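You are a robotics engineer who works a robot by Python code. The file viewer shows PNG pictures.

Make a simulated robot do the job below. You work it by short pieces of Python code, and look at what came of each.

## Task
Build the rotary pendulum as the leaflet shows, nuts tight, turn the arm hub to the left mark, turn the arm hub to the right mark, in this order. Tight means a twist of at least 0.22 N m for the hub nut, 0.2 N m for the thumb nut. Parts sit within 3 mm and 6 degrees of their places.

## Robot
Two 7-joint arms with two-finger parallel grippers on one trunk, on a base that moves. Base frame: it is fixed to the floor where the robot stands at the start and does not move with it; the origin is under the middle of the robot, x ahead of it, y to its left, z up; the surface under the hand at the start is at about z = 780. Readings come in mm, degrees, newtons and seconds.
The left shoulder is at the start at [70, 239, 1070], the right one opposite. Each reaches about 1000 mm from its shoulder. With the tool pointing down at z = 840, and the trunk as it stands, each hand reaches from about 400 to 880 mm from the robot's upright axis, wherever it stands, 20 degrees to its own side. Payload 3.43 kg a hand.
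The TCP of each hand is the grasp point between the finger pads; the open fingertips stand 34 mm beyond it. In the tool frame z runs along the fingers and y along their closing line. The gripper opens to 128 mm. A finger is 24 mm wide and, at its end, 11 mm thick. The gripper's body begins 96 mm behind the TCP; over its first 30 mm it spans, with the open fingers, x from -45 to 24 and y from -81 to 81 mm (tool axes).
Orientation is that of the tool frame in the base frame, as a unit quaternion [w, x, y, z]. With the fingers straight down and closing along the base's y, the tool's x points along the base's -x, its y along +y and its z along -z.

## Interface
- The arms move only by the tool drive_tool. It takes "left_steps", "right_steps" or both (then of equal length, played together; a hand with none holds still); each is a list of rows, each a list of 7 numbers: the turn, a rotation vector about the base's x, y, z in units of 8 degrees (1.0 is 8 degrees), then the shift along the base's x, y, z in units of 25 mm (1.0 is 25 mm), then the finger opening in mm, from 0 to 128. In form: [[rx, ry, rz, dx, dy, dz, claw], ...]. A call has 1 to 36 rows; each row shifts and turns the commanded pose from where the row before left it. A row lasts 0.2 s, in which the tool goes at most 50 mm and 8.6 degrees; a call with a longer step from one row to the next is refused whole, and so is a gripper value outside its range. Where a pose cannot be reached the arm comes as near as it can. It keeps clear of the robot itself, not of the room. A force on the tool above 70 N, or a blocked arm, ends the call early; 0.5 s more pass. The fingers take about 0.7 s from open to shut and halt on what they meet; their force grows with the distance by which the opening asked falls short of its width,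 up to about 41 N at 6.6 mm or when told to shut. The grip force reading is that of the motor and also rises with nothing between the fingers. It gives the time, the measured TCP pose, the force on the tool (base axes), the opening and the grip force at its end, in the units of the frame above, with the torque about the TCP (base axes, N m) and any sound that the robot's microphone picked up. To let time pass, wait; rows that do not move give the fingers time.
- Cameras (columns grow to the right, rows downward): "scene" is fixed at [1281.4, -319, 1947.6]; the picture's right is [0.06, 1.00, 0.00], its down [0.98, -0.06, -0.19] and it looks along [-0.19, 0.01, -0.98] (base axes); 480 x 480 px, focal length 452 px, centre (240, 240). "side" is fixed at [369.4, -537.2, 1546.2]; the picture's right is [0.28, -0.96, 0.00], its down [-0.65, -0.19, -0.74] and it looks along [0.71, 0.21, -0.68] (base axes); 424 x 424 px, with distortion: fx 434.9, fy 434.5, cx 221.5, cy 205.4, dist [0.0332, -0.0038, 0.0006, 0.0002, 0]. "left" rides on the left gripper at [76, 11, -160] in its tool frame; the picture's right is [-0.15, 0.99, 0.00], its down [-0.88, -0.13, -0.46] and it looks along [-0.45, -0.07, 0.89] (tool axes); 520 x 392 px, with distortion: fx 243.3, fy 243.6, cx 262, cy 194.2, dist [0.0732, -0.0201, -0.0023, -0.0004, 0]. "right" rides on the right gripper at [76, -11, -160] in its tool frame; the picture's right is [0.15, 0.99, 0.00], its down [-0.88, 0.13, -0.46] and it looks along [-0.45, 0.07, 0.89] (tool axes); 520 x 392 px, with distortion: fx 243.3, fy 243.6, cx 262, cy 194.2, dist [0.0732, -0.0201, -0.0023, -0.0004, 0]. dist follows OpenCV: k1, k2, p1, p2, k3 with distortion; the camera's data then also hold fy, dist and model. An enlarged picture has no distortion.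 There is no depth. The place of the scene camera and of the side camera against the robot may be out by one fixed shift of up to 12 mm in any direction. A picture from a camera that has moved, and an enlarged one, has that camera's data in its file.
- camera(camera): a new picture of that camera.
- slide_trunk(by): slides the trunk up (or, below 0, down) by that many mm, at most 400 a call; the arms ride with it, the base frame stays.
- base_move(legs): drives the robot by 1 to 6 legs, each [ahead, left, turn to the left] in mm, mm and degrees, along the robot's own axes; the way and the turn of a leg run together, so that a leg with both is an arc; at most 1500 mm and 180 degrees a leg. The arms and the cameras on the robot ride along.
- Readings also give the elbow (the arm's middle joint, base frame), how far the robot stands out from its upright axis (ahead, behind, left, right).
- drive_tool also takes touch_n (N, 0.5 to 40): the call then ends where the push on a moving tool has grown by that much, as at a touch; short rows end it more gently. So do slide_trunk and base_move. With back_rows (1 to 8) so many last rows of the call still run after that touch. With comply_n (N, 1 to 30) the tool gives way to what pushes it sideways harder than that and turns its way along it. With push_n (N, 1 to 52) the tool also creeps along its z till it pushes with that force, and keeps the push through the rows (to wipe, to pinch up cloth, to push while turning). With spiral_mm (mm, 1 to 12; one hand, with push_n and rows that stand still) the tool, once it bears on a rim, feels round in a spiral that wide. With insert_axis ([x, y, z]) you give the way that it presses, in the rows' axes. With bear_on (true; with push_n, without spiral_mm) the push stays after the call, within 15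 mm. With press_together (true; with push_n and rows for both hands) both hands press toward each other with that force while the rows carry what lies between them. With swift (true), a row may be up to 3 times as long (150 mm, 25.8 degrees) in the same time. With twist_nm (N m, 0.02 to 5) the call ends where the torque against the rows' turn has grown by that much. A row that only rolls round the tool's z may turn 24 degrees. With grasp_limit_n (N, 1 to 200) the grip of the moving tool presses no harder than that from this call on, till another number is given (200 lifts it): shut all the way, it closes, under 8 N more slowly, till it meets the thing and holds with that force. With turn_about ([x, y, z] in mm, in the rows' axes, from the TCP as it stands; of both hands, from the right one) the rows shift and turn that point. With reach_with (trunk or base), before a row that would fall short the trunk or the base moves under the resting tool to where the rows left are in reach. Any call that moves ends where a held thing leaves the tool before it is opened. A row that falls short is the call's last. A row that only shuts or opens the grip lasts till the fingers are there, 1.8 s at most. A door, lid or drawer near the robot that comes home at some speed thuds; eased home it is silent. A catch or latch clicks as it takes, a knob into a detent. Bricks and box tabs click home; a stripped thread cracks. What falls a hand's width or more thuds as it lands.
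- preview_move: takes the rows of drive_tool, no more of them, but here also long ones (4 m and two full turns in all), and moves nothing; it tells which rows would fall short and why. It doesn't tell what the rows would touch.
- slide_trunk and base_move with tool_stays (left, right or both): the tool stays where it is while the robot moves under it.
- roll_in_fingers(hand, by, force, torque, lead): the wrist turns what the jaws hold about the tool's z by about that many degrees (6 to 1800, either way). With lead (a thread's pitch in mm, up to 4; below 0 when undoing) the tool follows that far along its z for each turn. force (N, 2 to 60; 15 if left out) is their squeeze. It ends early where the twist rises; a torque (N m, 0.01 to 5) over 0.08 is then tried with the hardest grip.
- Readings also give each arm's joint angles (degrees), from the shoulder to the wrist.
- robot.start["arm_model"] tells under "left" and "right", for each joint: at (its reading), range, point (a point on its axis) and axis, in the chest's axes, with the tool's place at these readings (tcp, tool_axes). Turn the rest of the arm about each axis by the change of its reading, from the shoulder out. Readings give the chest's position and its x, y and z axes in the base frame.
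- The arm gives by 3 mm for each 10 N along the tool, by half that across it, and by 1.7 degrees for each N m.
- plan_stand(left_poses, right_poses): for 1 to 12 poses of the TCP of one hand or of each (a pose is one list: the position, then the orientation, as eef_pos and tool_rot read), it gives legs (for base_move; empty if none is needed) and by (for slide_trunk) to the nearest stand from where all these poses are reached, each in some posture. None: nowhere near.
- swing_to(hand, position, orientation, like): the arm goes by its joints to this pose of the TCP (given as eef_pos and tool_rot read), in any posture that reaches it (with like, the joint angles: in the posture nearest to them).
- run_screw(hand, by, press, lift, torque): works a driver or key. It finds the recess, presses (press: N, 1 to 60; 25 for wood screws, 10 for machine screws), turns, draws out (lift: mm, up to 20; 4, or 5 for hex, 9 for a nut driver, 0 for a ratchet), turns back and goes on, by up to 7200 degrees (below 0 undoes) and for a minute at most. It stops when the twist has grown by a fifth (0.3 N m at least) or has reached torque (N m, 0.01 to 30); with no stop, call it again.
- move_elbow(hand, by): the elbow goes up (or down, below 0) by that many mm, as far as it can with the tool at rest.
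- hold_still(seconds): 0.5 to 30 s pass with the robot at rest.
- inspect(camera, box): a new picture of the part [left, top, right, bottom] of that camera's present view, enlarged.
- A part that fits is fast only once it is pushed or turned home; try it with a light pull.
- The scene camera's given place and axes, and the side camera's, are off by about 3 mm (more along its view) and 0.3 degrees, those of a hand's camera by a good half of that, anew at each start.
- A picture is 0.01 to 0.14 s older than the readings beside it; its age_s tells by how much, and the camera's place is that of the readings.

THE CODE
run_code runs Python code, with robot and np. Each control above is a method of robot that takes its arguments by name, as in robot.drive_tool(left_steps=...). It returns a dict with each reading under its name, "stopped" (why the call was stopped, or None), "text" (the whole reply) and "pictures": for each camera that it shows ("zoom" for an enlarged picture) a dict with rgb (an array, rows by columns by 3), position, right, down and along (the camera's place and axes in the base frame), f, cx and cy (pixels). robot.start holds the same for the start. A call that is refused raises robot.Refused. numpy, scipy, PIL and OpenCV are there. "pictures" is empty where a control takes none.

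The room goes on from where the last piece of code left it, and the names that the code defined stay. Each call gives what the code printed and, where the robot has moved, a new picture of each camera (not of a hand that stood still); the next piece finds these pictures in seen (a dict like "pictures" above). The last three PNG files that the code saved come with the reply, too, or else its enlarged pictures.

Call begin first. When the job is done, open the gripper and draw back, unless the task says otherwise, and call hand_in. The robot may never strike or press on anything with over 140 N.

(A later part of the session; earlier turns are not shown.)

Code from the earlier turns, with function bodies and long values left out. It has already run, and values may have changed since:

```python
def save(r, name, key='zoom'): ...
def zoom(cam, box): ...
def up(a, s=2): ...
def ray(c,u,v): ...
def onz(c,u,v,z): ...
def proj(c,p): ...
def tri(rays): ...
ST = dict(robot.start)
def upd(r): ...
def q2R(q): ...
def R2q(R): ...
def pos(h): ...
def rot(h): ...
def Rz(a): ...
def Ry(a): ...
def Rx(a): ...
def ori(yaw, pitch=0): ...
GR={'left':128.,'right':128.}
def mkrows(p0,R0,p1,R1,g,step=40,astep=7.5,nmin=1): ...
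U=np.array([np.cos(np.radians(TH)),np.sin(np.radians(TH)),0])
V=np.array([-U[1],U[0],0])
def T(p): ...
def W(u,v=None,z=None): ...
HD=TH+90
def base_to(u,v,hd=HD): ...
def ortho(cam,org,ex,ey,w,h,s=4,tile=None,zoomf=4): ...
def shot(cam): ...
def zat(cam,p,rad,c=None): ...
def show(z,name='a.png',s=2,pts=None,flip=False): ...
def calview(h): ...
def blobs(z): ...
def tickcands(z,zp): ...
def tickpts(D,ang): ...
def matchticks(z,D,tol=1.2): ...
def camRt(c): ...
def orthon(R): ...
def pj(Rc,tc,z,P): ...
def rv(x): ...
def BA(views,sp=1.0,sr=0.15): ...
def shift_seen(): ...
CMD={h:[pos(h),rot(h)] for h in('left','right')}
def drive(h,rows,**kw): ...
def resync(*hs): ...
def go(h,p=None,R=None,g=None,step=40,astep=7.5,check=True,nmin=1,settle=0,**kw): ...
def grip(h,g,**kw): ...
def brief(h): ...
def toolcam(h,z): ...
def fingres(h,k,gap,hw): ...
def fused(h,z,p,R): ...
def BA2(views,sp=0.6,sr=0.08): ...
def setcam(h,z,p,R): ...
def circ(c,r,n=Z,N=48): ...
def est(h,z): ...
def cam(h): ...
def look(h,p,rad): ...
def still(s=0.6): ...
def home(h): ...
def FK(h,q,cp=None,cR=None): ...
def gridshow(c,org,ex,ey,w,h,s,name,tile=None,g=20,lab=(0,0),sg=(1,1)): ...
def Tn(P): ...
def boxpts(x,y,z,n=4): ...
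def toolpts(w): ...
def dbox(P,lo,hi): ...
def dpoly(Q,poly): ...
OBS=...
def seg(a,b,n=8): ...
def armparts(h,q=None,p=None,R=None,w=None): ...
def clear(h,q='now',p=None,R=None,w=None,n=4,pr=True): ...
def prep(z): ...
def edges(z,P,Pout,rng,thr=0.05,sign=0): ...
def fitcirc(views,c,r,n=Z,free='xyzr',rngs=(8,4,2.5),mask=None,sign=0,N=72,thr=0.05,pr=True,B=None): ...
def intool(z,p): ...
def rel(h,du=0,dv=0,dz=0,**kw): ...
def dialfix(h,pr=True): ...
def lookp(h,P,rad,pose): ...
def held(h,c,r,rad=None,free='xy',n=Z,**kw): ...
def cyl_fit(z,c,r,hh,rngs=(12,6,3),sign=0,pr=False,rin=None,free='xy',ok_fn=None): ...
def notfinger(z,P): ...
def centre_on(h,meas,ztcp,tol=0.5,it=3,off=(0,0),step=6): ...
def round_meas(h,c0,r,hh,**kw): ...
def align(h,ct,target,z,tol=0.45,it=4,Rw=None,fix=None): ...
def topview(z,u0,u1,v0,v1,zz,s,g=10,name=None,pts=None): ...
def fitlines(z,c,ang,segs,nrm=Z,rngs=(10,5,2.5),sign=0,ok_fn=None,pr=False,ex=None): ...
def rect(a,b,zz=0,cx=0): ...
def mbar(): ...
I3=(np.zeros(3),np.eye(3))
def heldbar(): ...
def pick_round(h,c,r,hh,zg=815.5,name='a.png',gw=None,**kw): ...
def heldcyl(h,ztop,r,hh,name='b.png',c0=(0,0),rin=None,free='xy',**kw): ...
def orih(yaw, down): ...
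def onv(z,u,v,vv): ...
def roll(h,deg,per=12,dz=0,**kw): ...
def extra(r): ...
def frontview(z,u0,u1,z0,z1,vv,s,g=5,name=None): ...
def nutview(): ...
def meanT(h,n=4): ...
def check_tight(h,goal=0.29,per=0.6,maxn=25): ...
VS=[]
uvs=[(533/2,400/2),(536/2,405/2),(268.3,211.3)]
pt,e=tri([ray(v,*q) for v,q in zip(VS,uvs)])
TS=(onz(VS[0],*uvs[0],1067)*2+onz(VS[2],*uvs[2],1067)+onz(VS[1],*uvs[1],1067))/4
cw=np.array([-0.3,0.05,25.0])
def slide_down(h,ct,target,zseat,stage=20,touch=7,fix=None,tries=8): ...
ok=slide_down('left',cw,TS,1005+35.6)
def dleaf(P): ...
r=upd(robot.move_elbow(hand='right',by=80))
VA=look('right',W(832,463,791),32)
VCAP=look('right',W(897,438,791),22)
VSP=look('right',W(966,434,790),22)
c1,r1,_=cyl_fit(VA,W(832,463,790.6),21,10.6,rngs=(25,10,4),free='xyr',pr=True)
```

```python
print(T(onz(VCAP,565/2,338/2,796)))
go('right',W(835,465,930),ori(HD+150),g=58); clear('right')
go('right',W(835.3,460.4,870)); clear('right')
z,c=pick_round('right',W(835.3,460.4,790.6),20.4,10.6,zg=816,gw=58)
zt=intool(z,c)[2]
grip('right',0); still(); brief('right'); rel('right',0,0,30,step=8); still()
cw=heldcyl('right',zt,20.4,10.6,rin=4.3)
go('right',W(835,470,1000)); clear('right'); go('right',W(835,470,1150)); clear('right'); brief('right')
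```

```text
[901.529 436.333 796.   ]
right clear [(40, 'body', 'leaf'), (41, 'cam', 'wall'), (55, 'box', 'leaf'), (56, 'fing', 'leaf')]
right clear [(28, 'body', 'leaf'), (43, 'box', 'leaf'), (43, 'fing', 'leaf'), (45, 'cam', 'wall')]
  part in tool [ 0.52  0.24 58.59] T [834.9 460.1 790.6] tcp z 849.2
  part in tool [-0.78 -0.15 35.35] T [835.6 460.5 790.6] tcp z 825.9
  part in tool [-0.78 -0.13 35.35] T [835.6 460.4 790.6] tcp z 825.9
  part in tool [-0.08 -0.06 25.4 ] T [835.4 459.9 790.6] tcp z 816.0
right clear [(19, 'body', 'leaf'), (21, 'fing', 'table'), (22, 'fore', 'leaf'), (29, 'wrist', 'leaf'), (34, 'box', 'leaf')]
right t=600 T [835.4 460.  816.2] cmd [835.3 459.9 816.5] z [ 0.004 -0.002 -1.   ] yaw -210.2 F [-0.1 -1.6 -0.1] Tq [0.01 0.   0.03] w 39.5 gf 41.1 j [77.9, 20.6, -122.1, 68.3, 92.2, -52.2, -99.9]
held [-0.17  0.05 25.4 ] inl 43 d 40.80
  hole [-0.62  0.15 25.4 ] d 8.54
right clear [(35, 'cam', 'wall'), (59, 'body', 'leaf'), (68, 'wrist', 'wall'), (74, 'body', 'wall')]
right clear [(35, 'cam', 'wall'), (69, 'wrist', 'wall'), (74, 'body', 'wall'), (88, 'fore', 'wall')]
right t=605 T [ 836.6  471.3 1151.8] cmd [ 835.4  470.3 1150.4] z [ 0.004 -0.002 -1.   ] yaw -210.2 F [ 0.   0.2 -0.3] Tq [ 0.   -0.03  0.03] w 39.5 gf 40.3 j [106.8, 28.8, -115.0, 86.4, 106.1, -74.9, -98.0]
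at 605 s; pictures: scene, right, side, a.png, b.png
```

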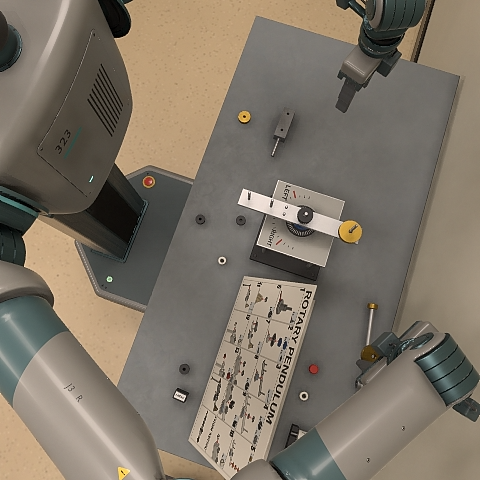

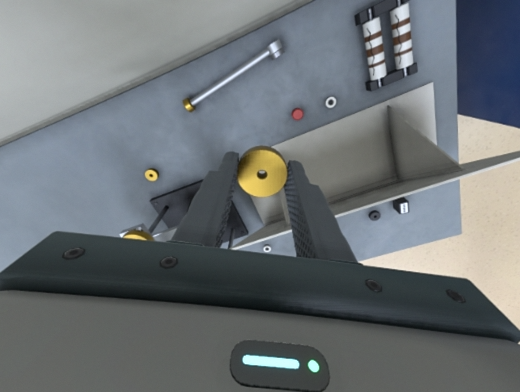

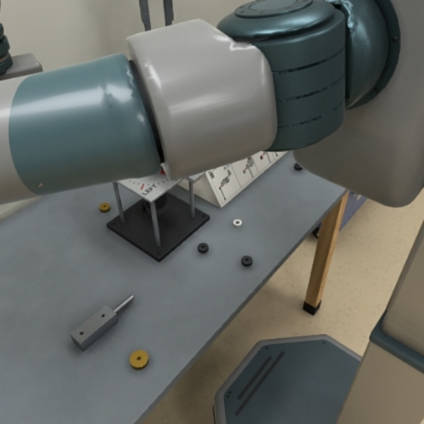

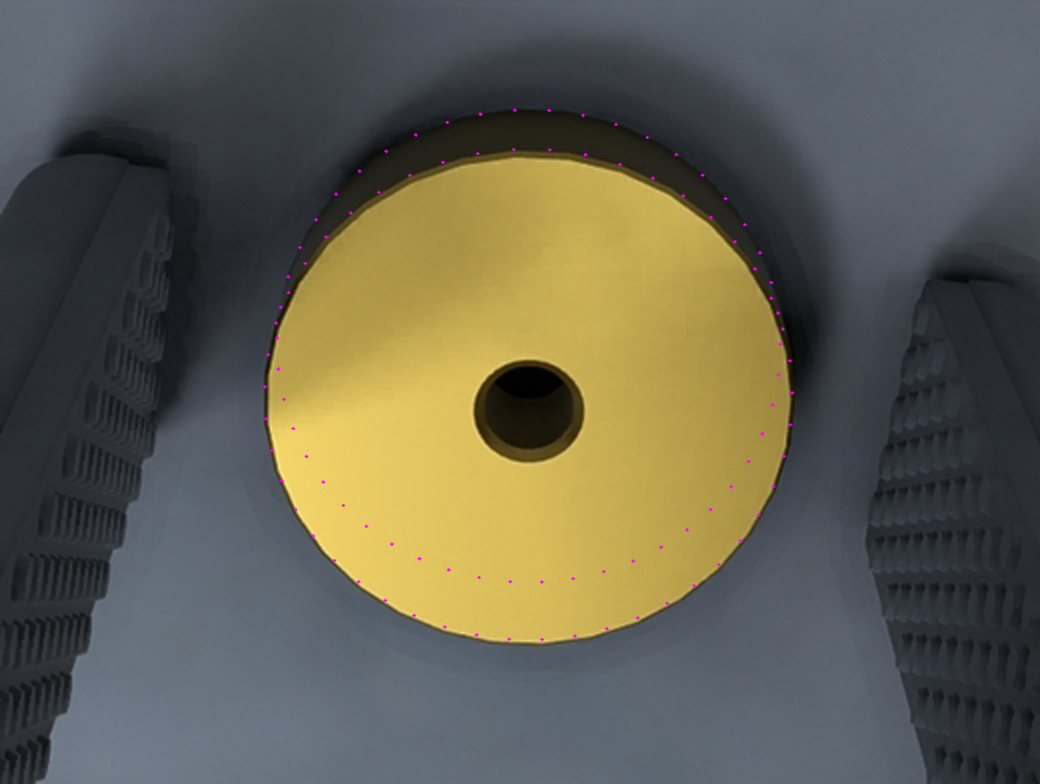

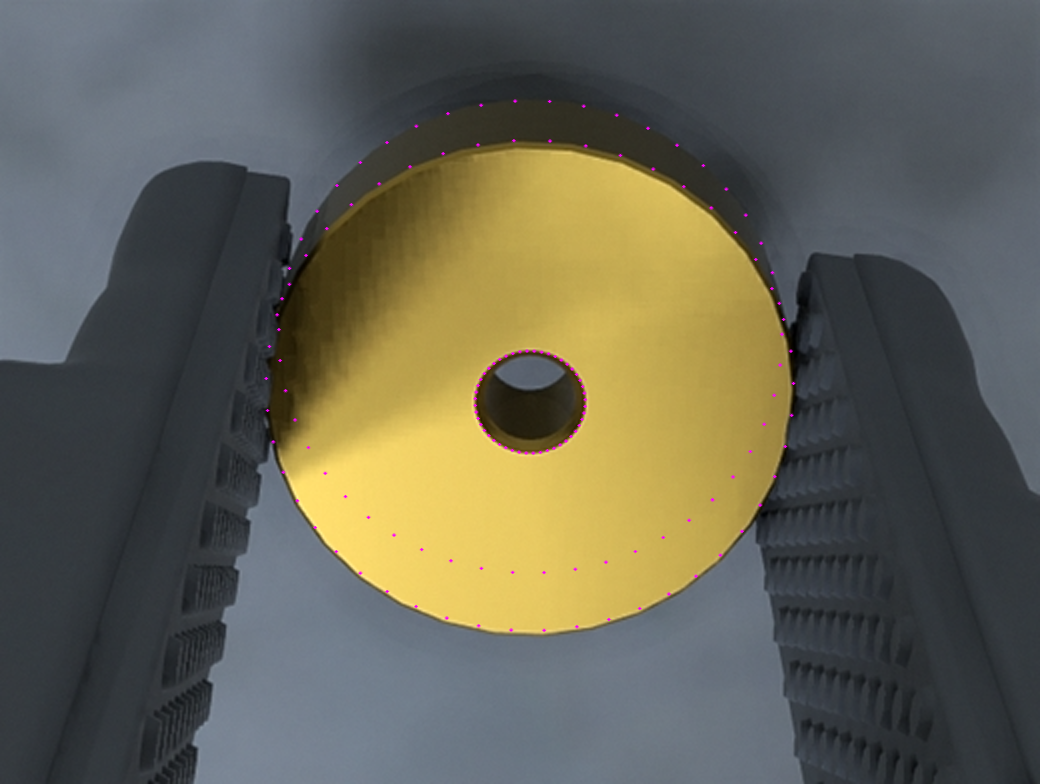

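```python
cw=np.array([-0.25,0.1,25.4]); TS=W(601.9,388.1,1067)
go('right',W(700,420,1150),ori(HD+70)); go('right',[TS[0],TS[1],1118],step=15,settle=2); still(); clear('right')
p,R=align('right',cw,TS,1107,tol=0.45)
show(lookp('right',np.array([0,0,30.]),20,I3),'a.png')
ok=slide_down('right',cw,TS,1005+11.5+36); print(ok); brief('right')
```

```text
right clear [(34, 'fing', 'bar'), (95, 'fing', 'shaft'), (129, 'body', 'bar'), (132, 'fing', 'leaf')]
  err [ 1.85 -0.44] z 1116.9
  err [-0.3   0.22] z 1106.6
  z 1087.5 (seat 1052.5) err [-1.29  0.63] F [-1.   1.4 -0.8]
  z 1067.6 (seat 1052.5) err [-0.64  0.73] F [-0.1 -0.  -1.7]
STOPPED: stopped in row 10 (right hand): the force on the tool changed by as much as was asked; the commanded pose now lies on the row's line, as far along as the tool got
  z 1052.6 (seat 1052.5) err [-0.29 -0.34] F [-0.6 -0.8  0.7]
True
right t=623 T [ 602.   388.  1054.4] cmd [ 601.6  387.9 1054.3] z [-0.002  0.004 -1.   ] yaw 70.4 F [-0.6 -0.8  0.7] Tq [-0.04  0.   -0.04] w 39.5 gf 40.8 j [105.1, 2.0, -124.0, 88.6, 108.2, -57.9, 6.1]
at 623 s; pictures: scene, right, side, a.png
```

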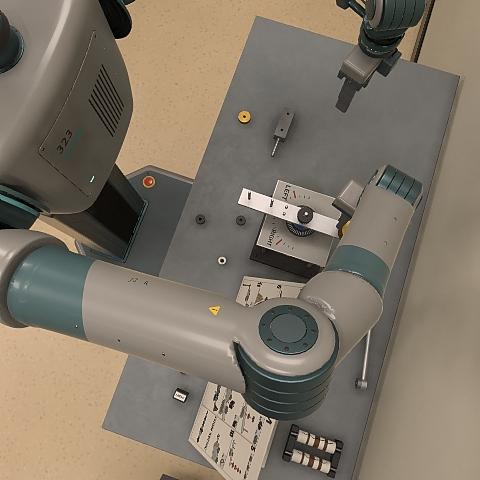

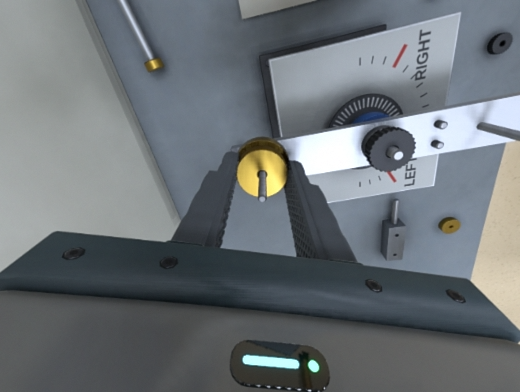

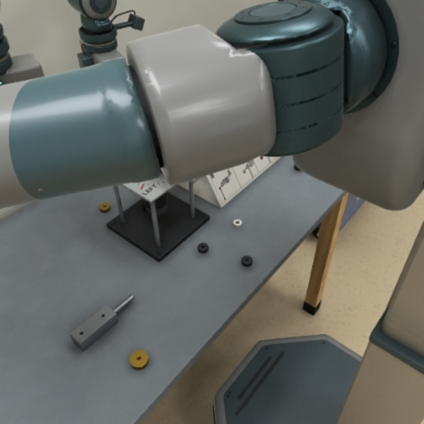

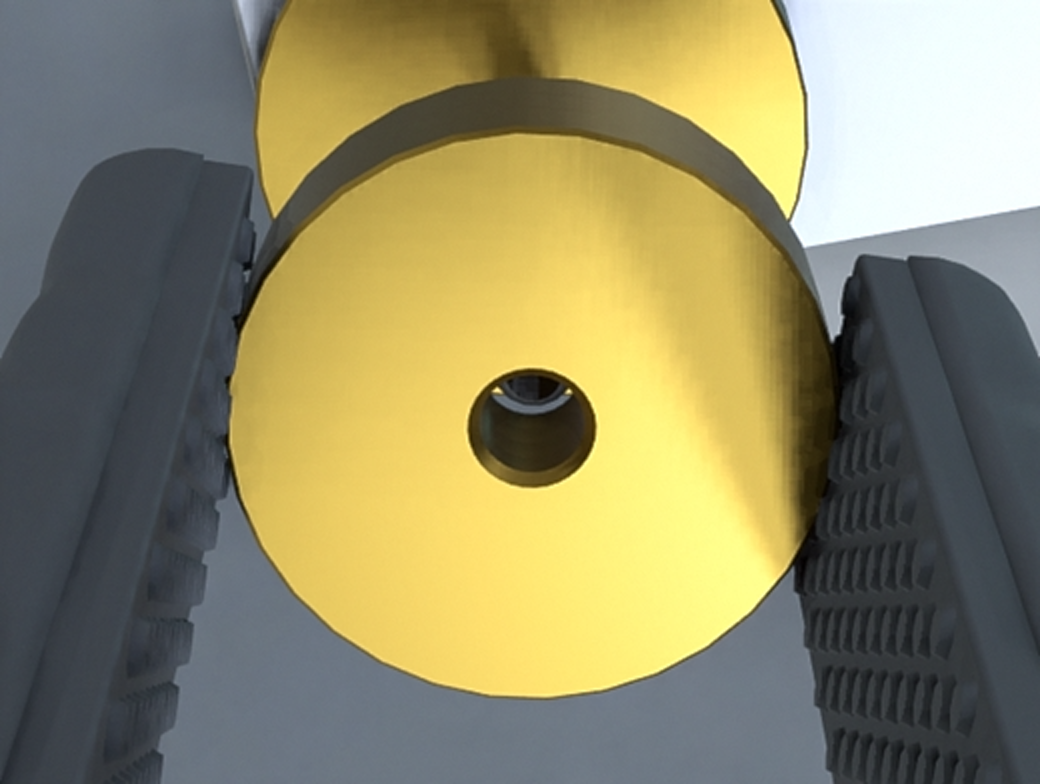

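```python
grip('right',54); rel('right',0,0,90,step=20); go('right',W(880,250,1200),ori(HD+70))
go('left',W(330,200,950),ori(HD),g=52); go('left',W(318,70,865)); clear('left')
z,c=pick_round('left',W(318,60.3,791.6),17,11.6,zg=816)
zt=intool(z,c)[2]
grip('left',0); still(); brief('left'); rel('left',0,0,30,step=8); still()
cw=heldcyl('left',zt,17,11.6,rin=4.3)
go('left',W(350,200,950)); go('left',W(420,330,1140)); go('left',W(560,390,1140),ori(HD-70))
go('left',[TS[0],TS[1],1117],step=15,settle=2); still()
p,R=align('left',cw,TS,1107,tol=0.45)
ok=slide_down('left',cw,TS,1005+2*11.7+zt+11.6); print(ok); brief('left')
```

```text
left clear [(70, 'fing', 'table'), (162, 'body', 'stand'), (165, 'body', 'table'), (181, 'box', 'table')]
  part in tool [ 0.71 -1.38 59.35] T [319.9  60.4 791.6] tcp z 851.0
  part in tool [-0.34  1.15 33.02] T [319.2  59.7 791.6] tcp z 824.6
  part in tool [-0.35  1.12 33.02] T [319.3  59.7 791.6] tcp z 824.6
  part in tool [-1.14 -0.62 25.28] T [319.6  60.5 791.6] tcp z 816.9
  part in tool [ 0.32 -0.03 24.72] T [319.3  59.4 791.6] tcp z 816.3
left clear [(21, 'fing', 'table'), (116, 'body', 'table'), (132, 'box', 'table'), (163, 'flange', 'table'), (168, 'body', 'stand')]
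left t=639 T [319.7  60.1 816.6] cmd [319.7  60.8 816.6] z [-0.004 -0.002 -1.   ] yaw -0.2 F [ 0.4  0.5 -0.4] Tq [0.   0.   0.02] w 32.4 gf 40.7 j [35.3, 67.3, -95.0, 132.2, 33.3, -67.8, 78.5]
held [ 0.36  0.05 24.72] inl 24 d 34.00
  hole [ 0.11  0.06 24.72] d 8.17
  err [0.33 0.27] z 1116.7
  err [-0.73 -1.02] z 1107.9
  err [-0.08 -0.65] z 1107.7
  err [0.45 0.55] z 1107.3
  err [0.44 0.52] z 1107.4
  z 1087.6 (seat 1064.7) err [-0.33  0.32] F [-0.6  0.9 -0.8]
STOPPED: stopped in row 14 (left hand): the force on the tool changed by as much as was asked; the commanded pose now lies on the row's line, as far along as the tool got
  z 1065.3 (seat 1064.7) err [0.3  0.06] F [-0.2  0.4  1.4]
True
left t=663 T [ 600.9  387.7 1066.9] cmd [ 600.8  387.6 1066.9] z [ 0.003 -0.001 -1.   ] yaw -69.8 F [-0.2  0.4  1.4] Tq [ 0.05  0.03 -0.05] w 32.4 gf 40.6 j [76.2, 22.1, -80.9, 98.4, 77.8, -95.3, 5.3]
at 663 s; pictures: scene, right, left, side, a.png, b.png
```

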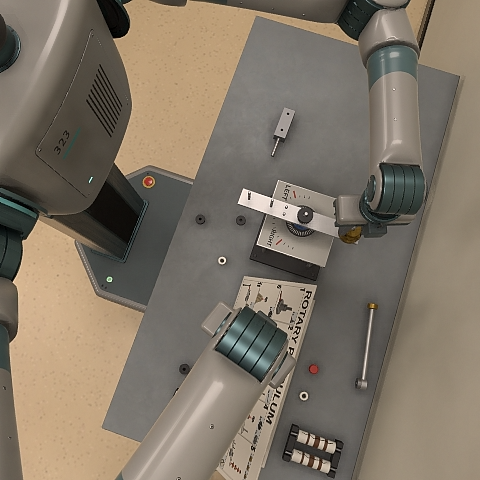

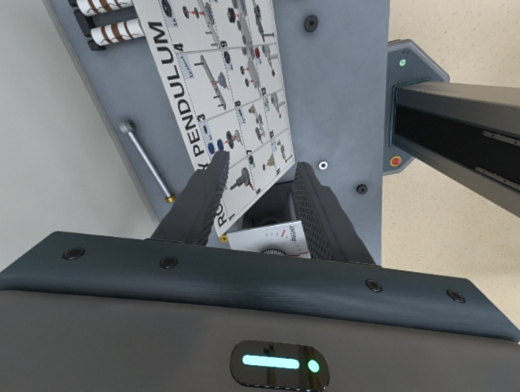

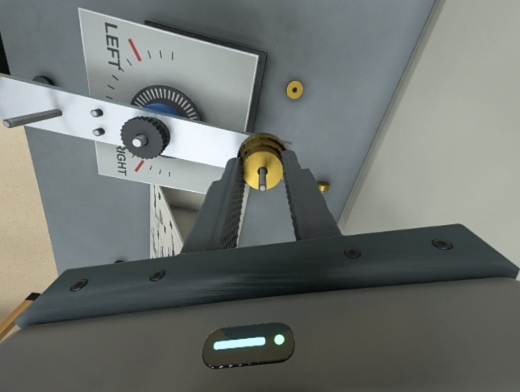

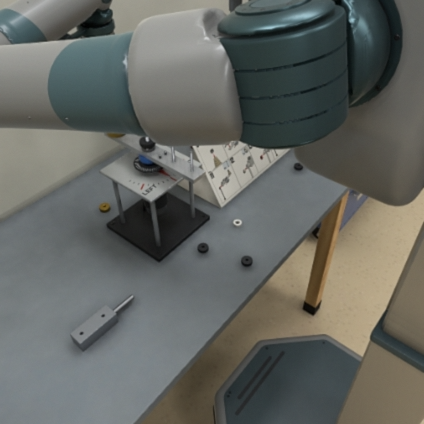

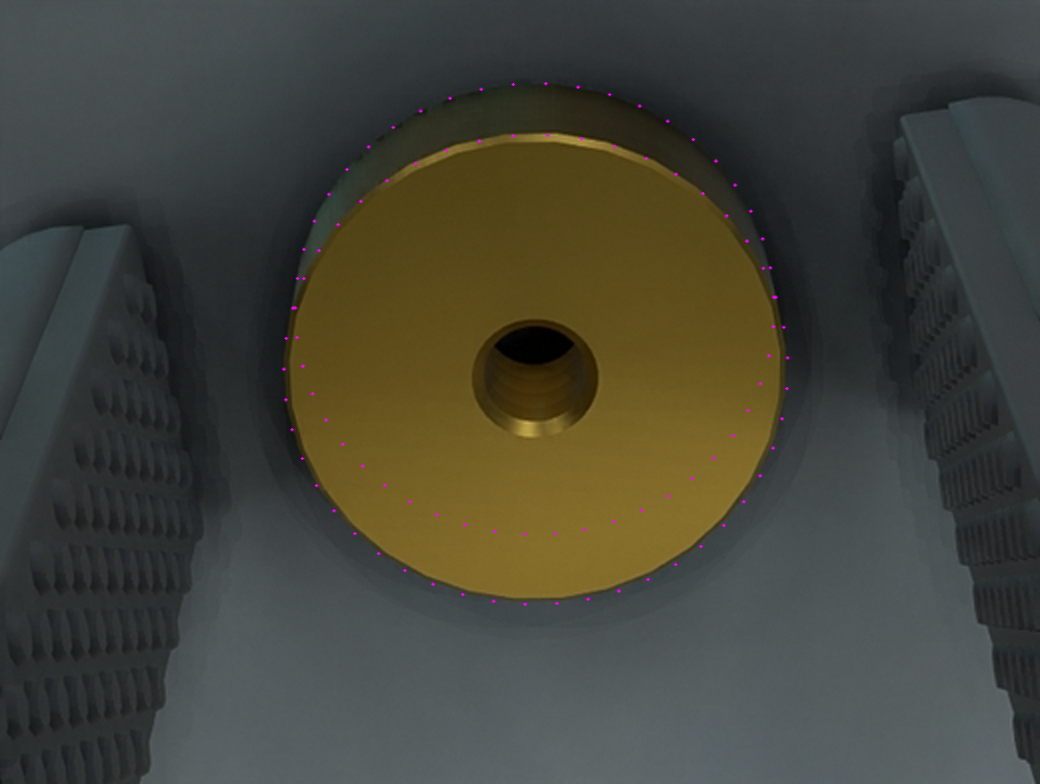

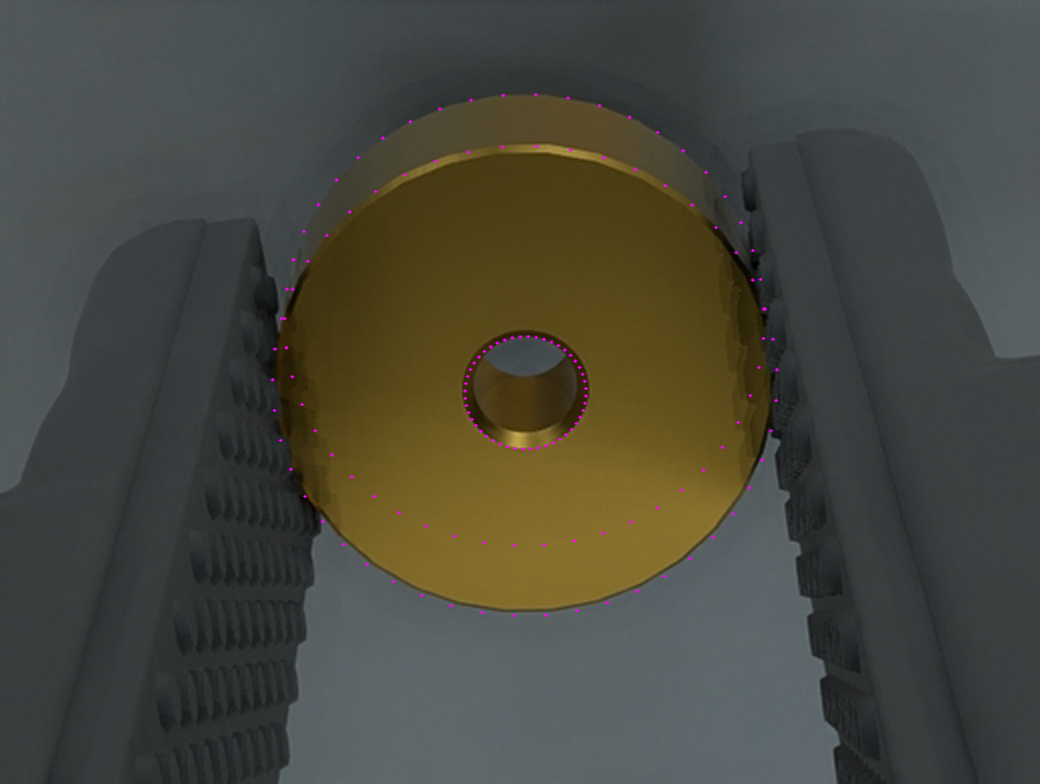

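```python
grip('left',46); rel('left',0,0,80,step=20)
def dcyl(P,c,r,z0,z1):
    a=np.hypot(P[:,0]-c[0],P[:,1]-c[1])-r; b=np.maximum(z0-P[:,2],P[:,2]-z1)
    return np.where((a>0)&(b>0),np.hypot(a,b),np.maximum(a,b))
OBS['wts']=lambda P:np.minimum(dcyl(P,(602,388),24,1005,1030),dcyl(P,(602,388),17,1030,1070))
def tiltpose(c,yaw,pit,ztip=781.5,d=26):
    """TCP pose whose axis passes through c (part centre) with the lowest fingertip corner at ztip"""
    R=ori(HD+yaw,pit); zt=ztip+34*np.cos(np.radians(pit))+12*abs(np.sin(np.radians(pit)))
    s=(zt-c[2])/np.cos(np.radians(pit)); return np.array(c)-s*R[:,2],R
for yaw in(-180,-150,-135,-120,-90):
    for pit in(10,15,20):
        p,R=tiltpose(W(551,430,788),yaw,pit); res=[x for x in clear('left',None,p,R,w=44,pr=False) if x[2]!='table']; print(yaw,pit,res[:3])
```

```text
-180 10 [(15, 'wrist', 'bar'), (15, 'wrist', 'wts'), (21, 'flange', 'bar')]
-180 15 [(24, 'cam', 'wall'), (32, 'wrist', 'bar'), (34, 'wrist', 'wts')]
-180 20 [(8, 'cam', 'wall'), (22, 'wrist', 'wall'), (44, 'box', 'bar')]
-150 10 [(22, 'wrist', 'bar'), (24, 'wrist', 'wts'), (27, 'flange', 'bar')]
-150 15 [(30, 'cam', 'wall'), (34, 'fing', 'stand'), (41, 'box', 'stand')]
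-150 20 [(16, 'cam', 'wall'), (34, 'wrist', 'wall'), (36, 'fing', 'stand')]
-135 10 [(23, 'body', 'stand'), (24, 'wrist', 'bar'), (25, 'wrist', 'wts')]
-135 15 [(27, 'fing', 'stand'), (30, 'body', 'stand'), (38, 'box', 'stand')]
-135 20 [(29, 'fing', 'stand'), (37, 'cam', 'wall'), (39, 'body', 'stand')]
-120 10 [(6, 'body', 'stand'), (22, 'fing', 'stand'), (25, 'wrist', 'bar')]
-120 15 [(14, 'body', 'stand'), (23, 'fing', 'stand'), (37, 'box', 'stand')]
-120 20 [(23, 'body', 'stand'), (24, 'fing', 'stand'), (43, 'box', 'stand')]
-90 10 [(-22, 'body', 'stand'), (19, 'wrist', 'wts'), (21, 'fing', 'stand')]
-90 15 [(-22, 'body', 'stand'), (21, 'fing', 'stand'), (29, 'flange', 'stand')]
-90 20 [(-16, 'body', 'stand'), (21, 'fing', 'stand'), (34, 'flange', 'stand')]
at 665 s; pictures: scene, left, side
```

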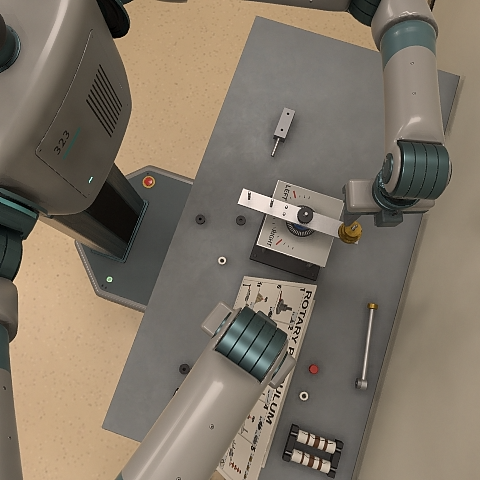

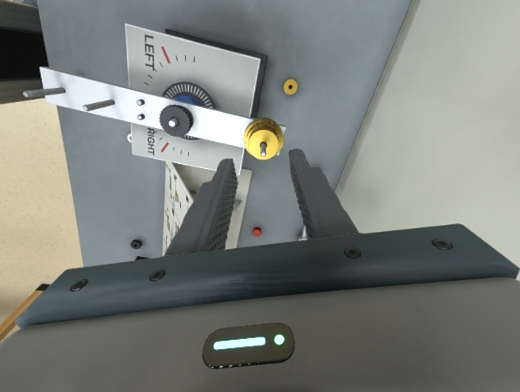

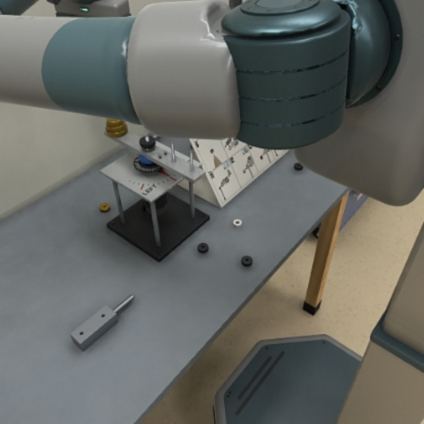

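```python
pg,Rg=tiltpose(W(551,430,788),-140,14)
go('left',W(450,440,1130),ori(HD-140),g=44); clear('left')
go('left',W(470,445,900),Rg); clear('left')
go('left',pg-40*Rg[:,2],Rg,step=15,touch_n=6,settle=2); still(); clear('left',n=6)
z=look('left',W(551,430,791.6),24); c,r_,_=cyl_fit(z,W(551,430,791.6),13.5,11.6,rngs=(25,10,4),free='xyr',pr=True,ok_fn=notfinger); show(z,'a.png',pts=[circ(c,r_),circ(c-[0,0,11.6],r_)])
```

```text
left clear [(73, 'cam', 'wall'), (97, 'body', 'wall'), (100, 'wrist', 'wall'), (121, 'fore', 'wall')]
left clear [(34, 'cam', 'wall'), (55, 'wrist', 'wall'), (65, 'body', 'wall'), (70, 'fore', 'wall')]
left clear [(34, 'box', 'bar'), (36, 'fing', 'stand'), (37, 'cam', 'wall'), (41, 'body', 'stand'), (43, 'box', 'stand'), (46, 'wrist', 'wts')]
cyl [550.75 431.51 791.6 ] d 26.55 inl 51/71
at 674 s; pictures: scene, left, side, a.png
```

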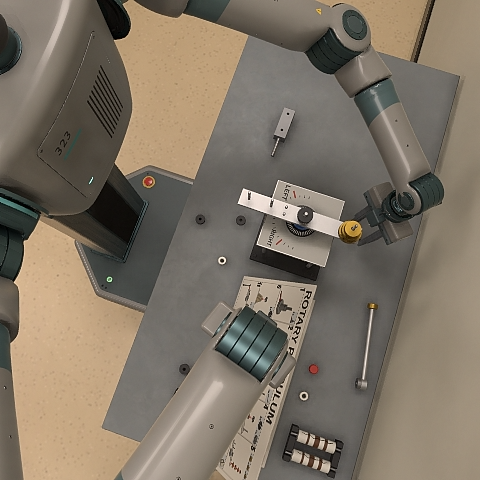

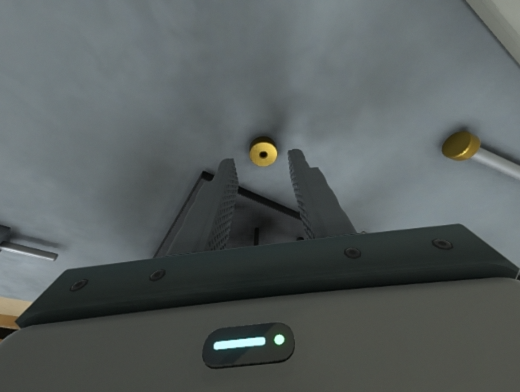

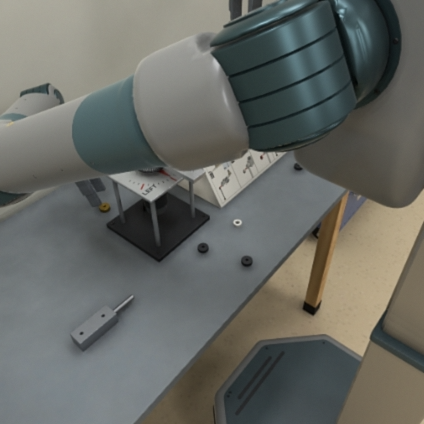

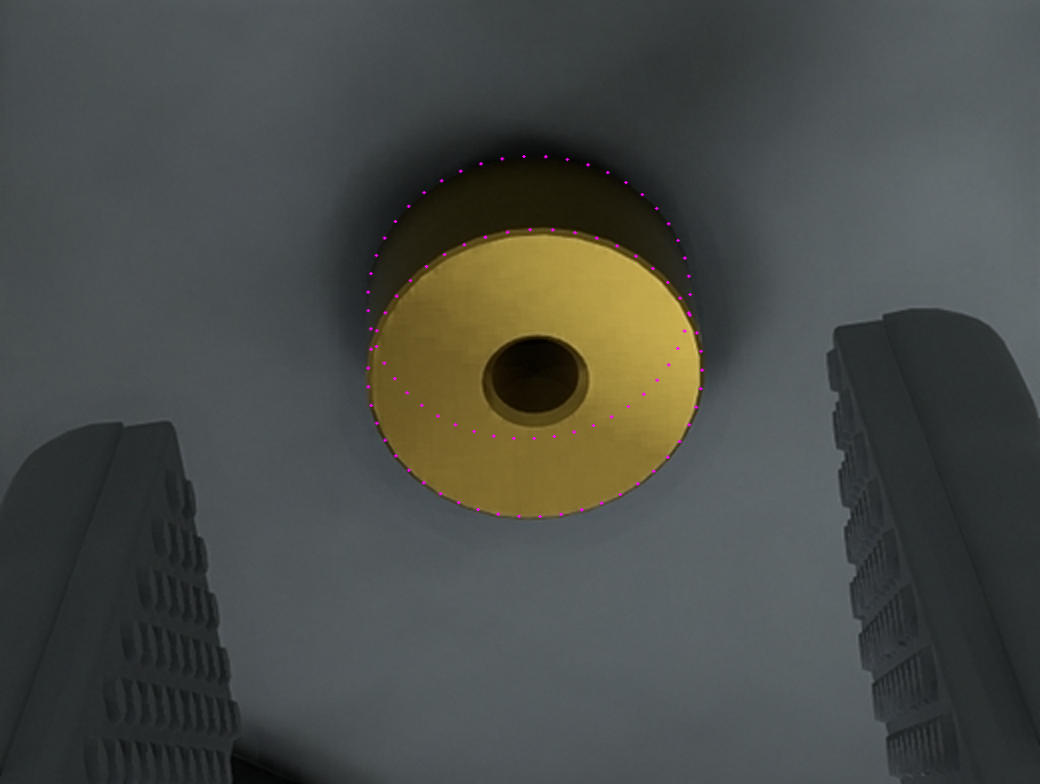

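```python
def servo(h,meas,want,it=3,tol=0.7,step=5):
    """meas()->(view,c); want(c)->TCP position wanted"""
    for i in range(it+1):
        z,c=meas(); e=want(c)-z['p']; print('  part',T(c).round(1),'tcp err',np.array([e@U,e@V,e[2]]).round(2))
        if (np.linalg.norm(e[:2])<tol and abs(e[2])<1.1) or i==it: break
        go(h,CMD[h][0]+e*(1 if np.linalg.norm(e)>2 else 0.8),step=step,touch_n=5,settle=2,check=False)
        if ST['stopped']: break
        still(0.5)
    return z,c
m=round_meas('left',c,13.3,11.6)
servo('left',m,lambda c:tiltpose(c-[0,0,3.6],-140,14)[0]-10*Rg[:,2],it=1,tol=1.5)
z,c=servo('left',m,lambda c:tiltpose(c-[0,0,3.6],-140,14)[0]); clear('left',n=6)
ct=intool(z,c); print(ct)
grip('left',0); still(); brief('left'); go('left',CMD['left'][0]-30*Rg[:,2],step=8); still()
def heldtilt(h,ct,Rt,r,hh,name='b.png',rin=None):
    z=lookp(h,Rt@ct,max(r*1.5,22),(np.zeros(3),Rt))
    c,r,inl=cyl_fit(z,Rt@ct,r,hh,ok_fn=notfinger); P=[circ(c,r),circ(c-[0,0,hh],r)]; print('held',(Rt.T@c).round(2),'inl',inl)
    if rin:
        c2,r2=fitcirc([z],c,rin,free='xyr',B=np.eye(3),rngs=(5,2.5),pr=False); P.append(circ(c2,r2)); print('  hole',(Rt.T@c2).round(2),'d %.2f'%(2*r2))
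    show(z,name,pts=P); return Rt.T@c
cw=heldtilt('left',ct,ori(0,14),13.3,11.6,rin=4.3)
go('left',W(470,440,900),step=20); go('left',W(450,420,1140)); clear('left')
```

```text
part [550.7 431.5 791.6] tcp err [  4.16  -2.94 -27.82]
  part [550.7 431.9 791.6] tcp err [-0.37  0.06 -1.24]
  part [550.7 431.8 791.6] tcp err [  1.22  -1.8  -10.95]
  part [551.9 431.2 791.6] tcp err [-0.19 -0.37 -0.92]
left clear [(21, 'fing', 'table'), (31, 'fing', 'stand'), (31, 'wrist', 'wts'), (33, 'wrist', 'bar'), (34, 'body', 'stand'), (38, 'box', 'stand')]
[-0.754 -0.456 27.735]
left t=680 T [546.6 437.2 818.9] cmd [546.2 437.7 817.9] z [ 0.158 -0.185 -0.97 ] yaw -140.1 F [-0.9 -0.6  1. ] Tq [ 0.02 -0.03 -0.01] w 25.3 gf 40.7 j [59.1, 18.5, -82.7, 60.1, 80.0, -75.0, -100.2]
held [-1.03  0.01 27.8 ] inl 49
  hole [-1.28  0.06 27.87] d 8.50
left clear [(59, 'cam', 'wall'), (77, 'wrist', 'wall'), (90, 'body', 'wall'), (96, 'fore', 'wall')]
at 686 s; pictures: scene, left, side, b.png
```

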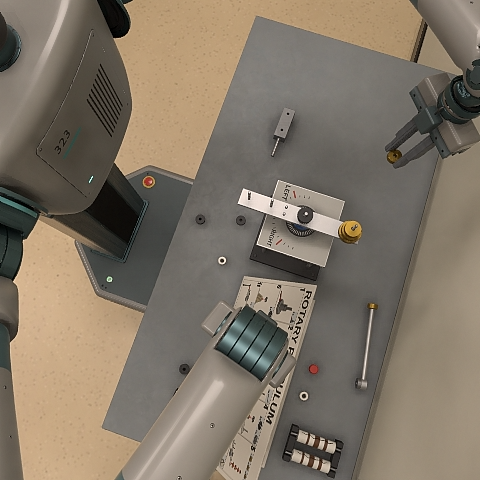

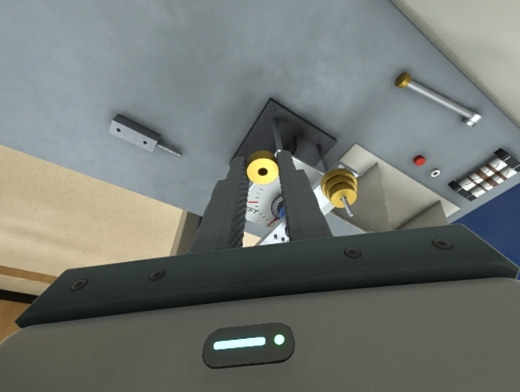

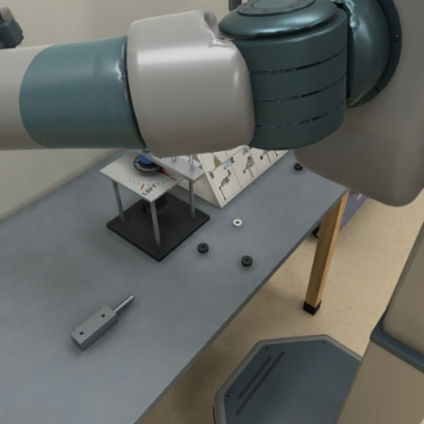

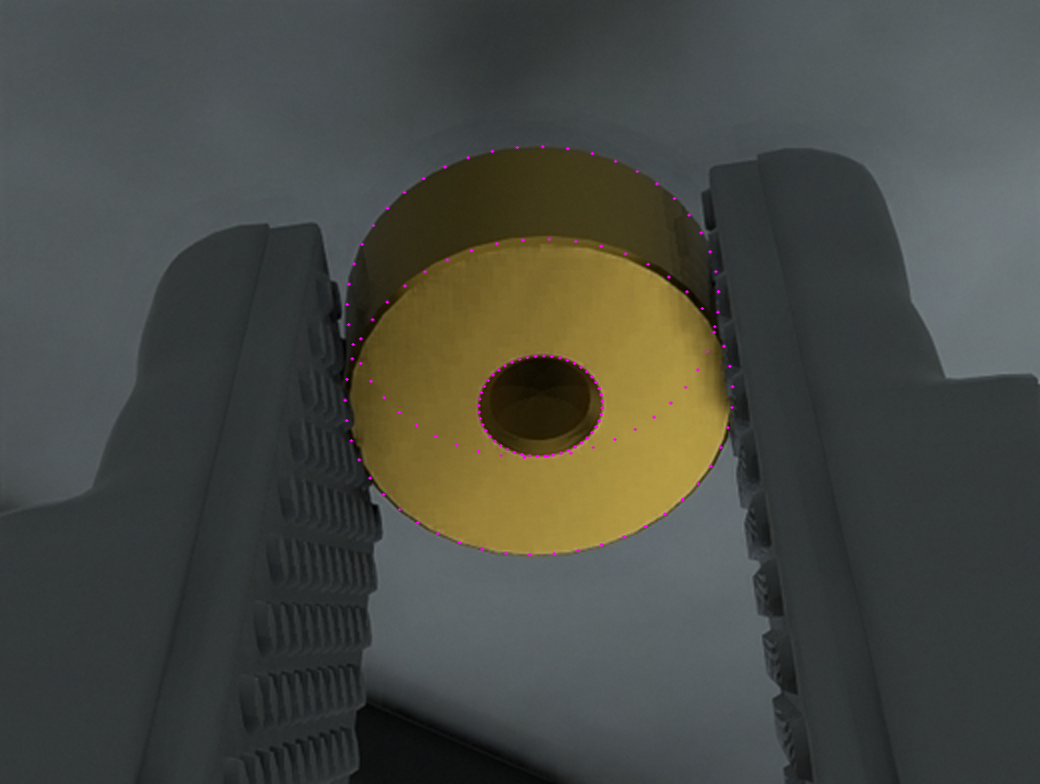

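```python
cw=np.array([-1.1,0.03,27.8]); Rg=ori(HD-70,14); dzb=-(Rg@cw)[2]+11.7; print(dzb)
go('left',W(540,390,1140),Rg)
tp=TS-Rg@cw; tp[2]=1067+dzb+14
go('left',tp,step=15,settle=2); still()
p,R=align('left',cw,TS,1067+dzb+4,tol=0.45)
ok=slide_down('left',cw,TS,1040.5+dzb,stage=15); print(ok); brief('left')
```

```text
38.408107105313064
  err [ 0.11 -0.6 ] z 1119.1
  err [ 0.19 -0.12] z 1108.9
  z 1094.4 (seat 1078.9) err [ 0.23 -0.  ] F [-0.2  0.2  0.3]
  z 1078.4 (seat 1078.9) err [ 0.19 -0.62] F [-0.2 -0.3  8.1]
  z 1078.4 (seat 1078.9) err [ 0.14 -0.46] F [-0.9  1.1  9.4]
  z 1078.4 (seat 1078.9) err [-0.33 -0.41] F [-0.4  0.6 12.1]
  z 1078.4 (seat 1078.9) err [-0.51 -0.41] F [-0.   0.1 13.2]
  z 1078.6 (seat 1078.9) err [-0.34  0.02] F [ 0.3  3.5 13.7]
  z 1078.6 (seat 1078.9) err [-0.21  0.01] F [ 1.1  3.5 14.2]
  z 1078.3 (seat 1078.9) err [-0.05 -0.22] F [ 1.2 -0.2 18.8]
False
left t=707 T [ 594.6  385.3 1078.6] cmd [ 594.5  385.  1075.9] z [ 0.231  0.085 -0.969] yaw -70.1 F [ 0.6  1.2 16.8] Tq [-0.03 -0.11 -0.02] w 25.3 gf 40.5 j [74.5, 30.4, -77.9, 106.7, 77.0, -83.3, 4.5]
at 707 s; pictures: scene, left, side, 1235_zoom.png, 1240_zoom.png, 1245_zoom.png
```

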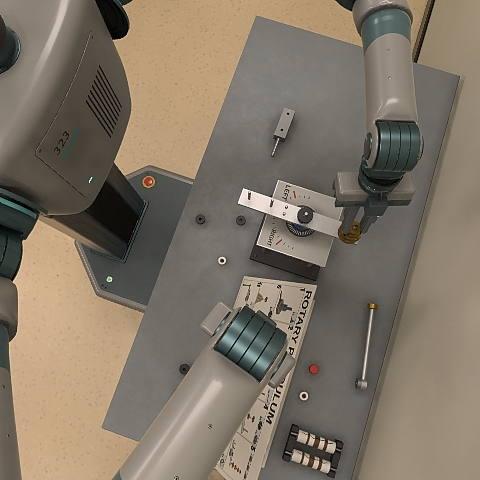

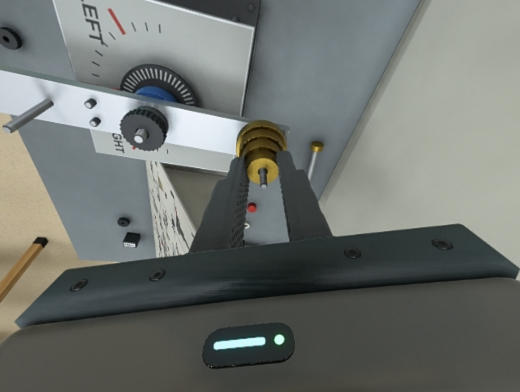

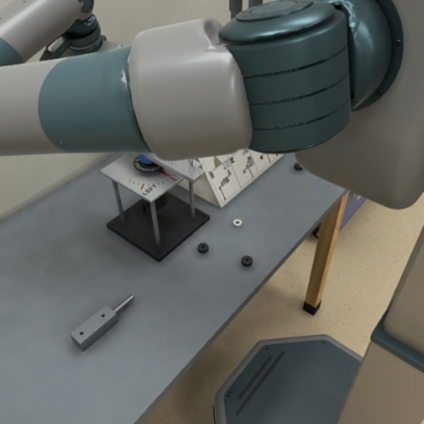

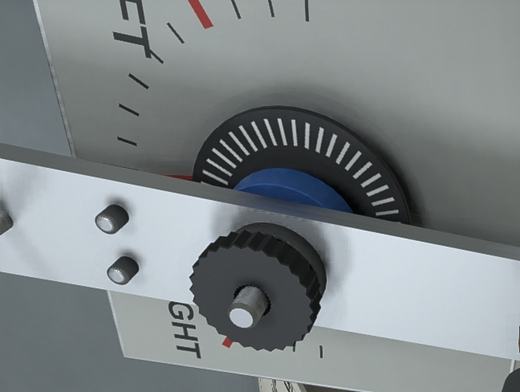

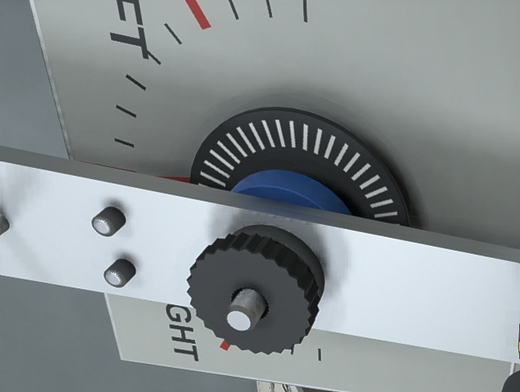

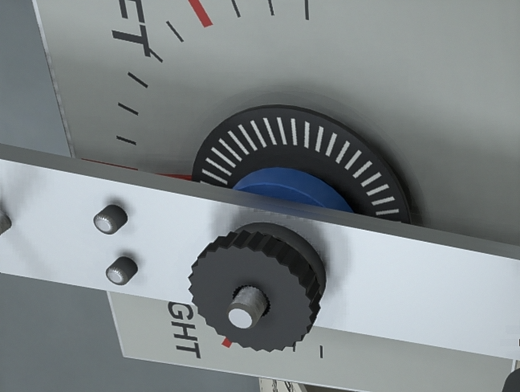

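```python
def slide_down(h,ct,target,zseat,stage=20,touch=7,fix=None,tries=7):
    zprev=None
    for i in range(tries):
        z0=CMD[h][0][2]; last=z0-zseat<stage+6
        dz=-(z0-zseat+4) if last else -stage
        go(h,CMD[h][0]+[0,0,dz],step=2,touch_n=touch,check=False); st=ST['stopped']; still(0.5)
        p,R=(fix or dialfix)(h,pr=False); e=np.array(target)-(p+R@ct); e[2]=0; F=np.array(ST[h+'_wrist_force'])
        print('  z %.1f (seat %.1f) err'%(p[2],zseat),np.array([e@U,e@V]).round(2),'F',np.array([F@U,F@V,F[2]]).round(1))
        hit=bool(st) or F[2]>3.5
        if hit and abs(p[2]-zseat)<2: return True
        if p[2]<zseat-2: return False
        if hit and zprev is not None and abs(p[2]-zprev)<1: return False
        zprev=p[2]
        drive(h,[[0,0,0,*map(float,0.6*e/25),GR[h]]])
    return False
rel('left',0,0,2.5,step=2); still(); brief('left')
grip('left',40); rel('left',0,0,70,step=15); still()
pose=dialfix('left'); show(lookp('left',W(602,388,1040),35,pose),'c.png')
go('left',W(450,250,1140),ori(HD),g=44); go('left',W(450,60,950)); clear('left')
go('left',W(632,42,880),ori(HD),settle=2); still(); clear('left'); brief('left')
z,c=pick_round('left',W(632,42,792.5),12.9,9,zg=817.7,rngs=(20,8,3))
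```

```text
left t=708 T [ 594.6  384.4 1079. ] cmd [ 594.5  384.9 1078.5] z [ 0.23   0.087 -0.969] yaw -70.0 F [ 0.7  2.2 12.9] Tq [ 0.01 -0.09  0.  ] w 25.3 gf 40.7 j [74.5, 30.5, -77.9, 106.9, 76.9, -83.4, 4.7]
off command [ 0.048 -1.474 -8.338] [0.07  0.67  0.063]
dialfix 8 [0.7  0.91 0.79 0.   0.   0.04] rms 1.06
off command [ 0.406  0.769 -5.6  ] [-0.159  0.031  0.179]
Traceback (most recent call last):
  File "code74", line 19, in <module>
    go('left',W(450,250,1140),ori(HD),g=44); go('left',W(450,60,950)); clear('left')
                                             ~~^^^^^^^^^^^^^^^^^^^^^^
  File "code19", line 24, in go
    if 'every row is in reach' not in t: raise RuntimeError('preview: '+t)
                                         ^^^^^^^^^^^^^^^^^^^^^^^^^^^^^^^^^
RuntimeError: preview: left hand would fall short: row 4, 5, 6, 7 (row 4: joint 4 at its end (1 is at the shoulder); short by 30.0 mm and 0.0 degrees; the last pose is in reach with the trunk moved by -450.0 mm; with reach_with the robot looks for a place from which the rows are in reach)
at 714 s; pictures: scene, left, side, c.png
```

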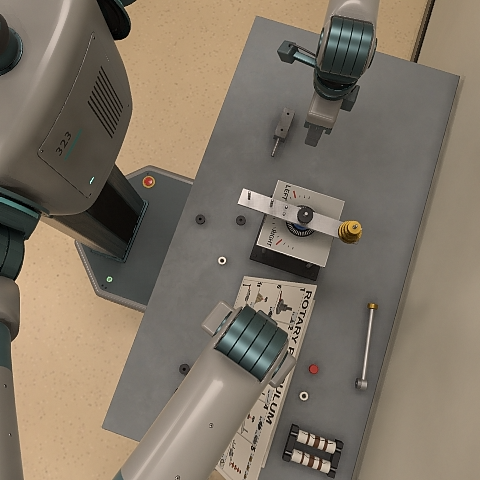

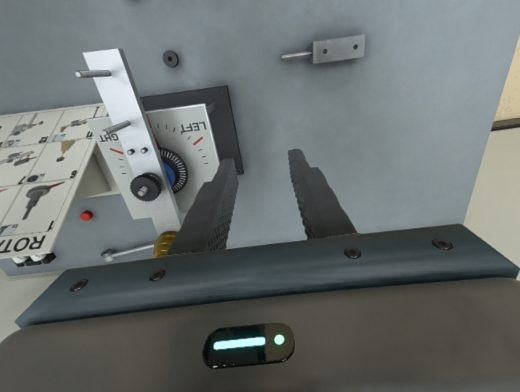

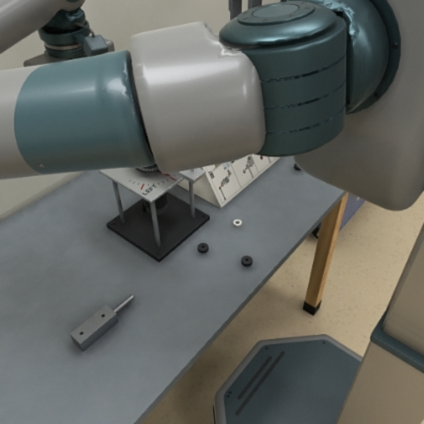

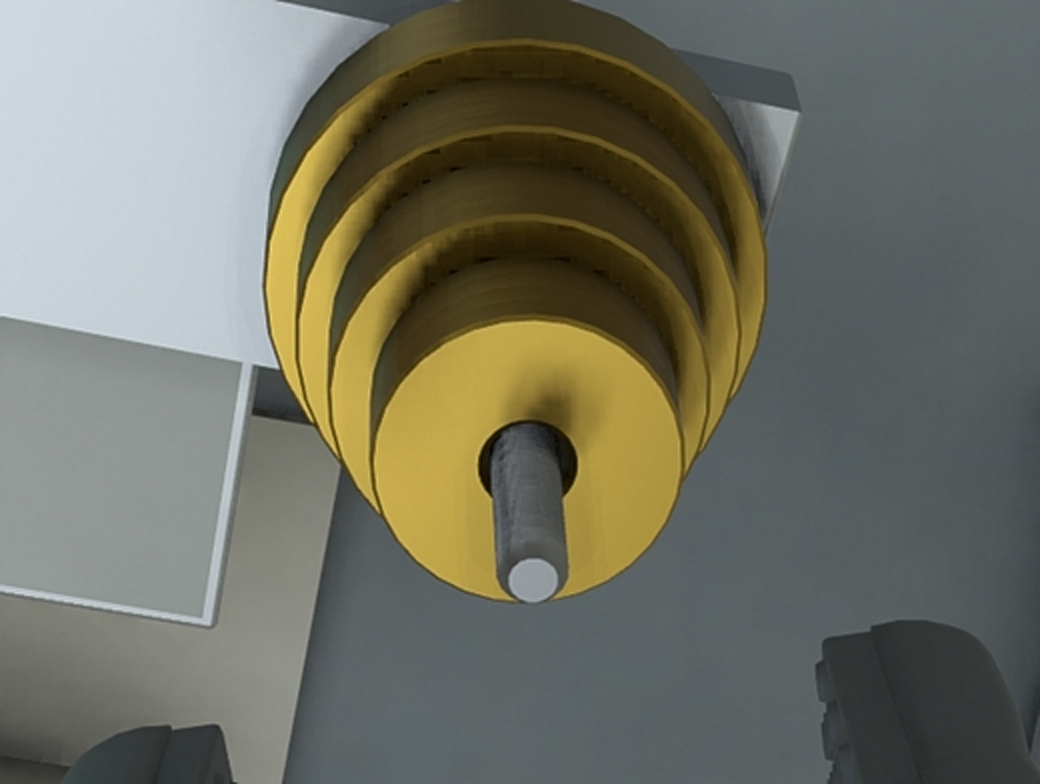

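```python
z=lookp('left',W(602,388,1040),35,pose) if False else None
still(); resync()
base_to(680,-305); resync()
go('left',W(500,70,960),ori(HD)); clear('left')
go('left',W(520,42,900)); go('left',W(632,42,870),ori(HD),settle=2); still(); clear('left'); brief('left')
z,c=pick_round('left',W(632,42,792.5),12.9,9,zg=817.7,rngs=(20,8,3))
```

```text
base [ 677.677 -304.838    0.   ] 67.3 None
left clear [(58, 'body', 'bar'), (71, 'fing', 'bar'), (81, 'box', 'bar'), (109, 'flange', 'bar')]
left clear [(55, 'box', 'bar'), (61, 'wrist', 'bar'), (67, 'flange', 'bar'), (74, 'fore', 'bar')]
left t=722 T [633.8  40.1 870.8] cmd [632.1  41.7 870. ] z [ 0.001 -0.003 -1.   ] yaw 0.1 F [ 0.3 -0.6 -0.6] Tq [-0.02 -0.04 -0.04] w 44.5 gf 0.0 j [49.1, 24.4, -93.0, 124.9, 48.1, -94.8, 100.3]
  part in tool [-0.4   0.81 56.73] T [631.4  42.  792.5] tcp z 849.2
  part in tool [ 0.65 -0.35 34.49] T [631.8  41.6 792.5] tcp z 827.0
  part in tool [ 0.65 -0.33 34.49] T [631.8  41.6 792.5] tcp z 827.0
  part in tool [-0.24  0.04 25.71] T [631.9  42.2 792.5] tcp z 818.2
left clear [(24, 'fing', 'table'), (40, 'wrist', 'bar'), (59, 'flange', 'bar'), (60, 'fore', 'bar'), (64, 'box', 'bar')]
at 727 s; pictures: scene, right, left, side, a.png
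```

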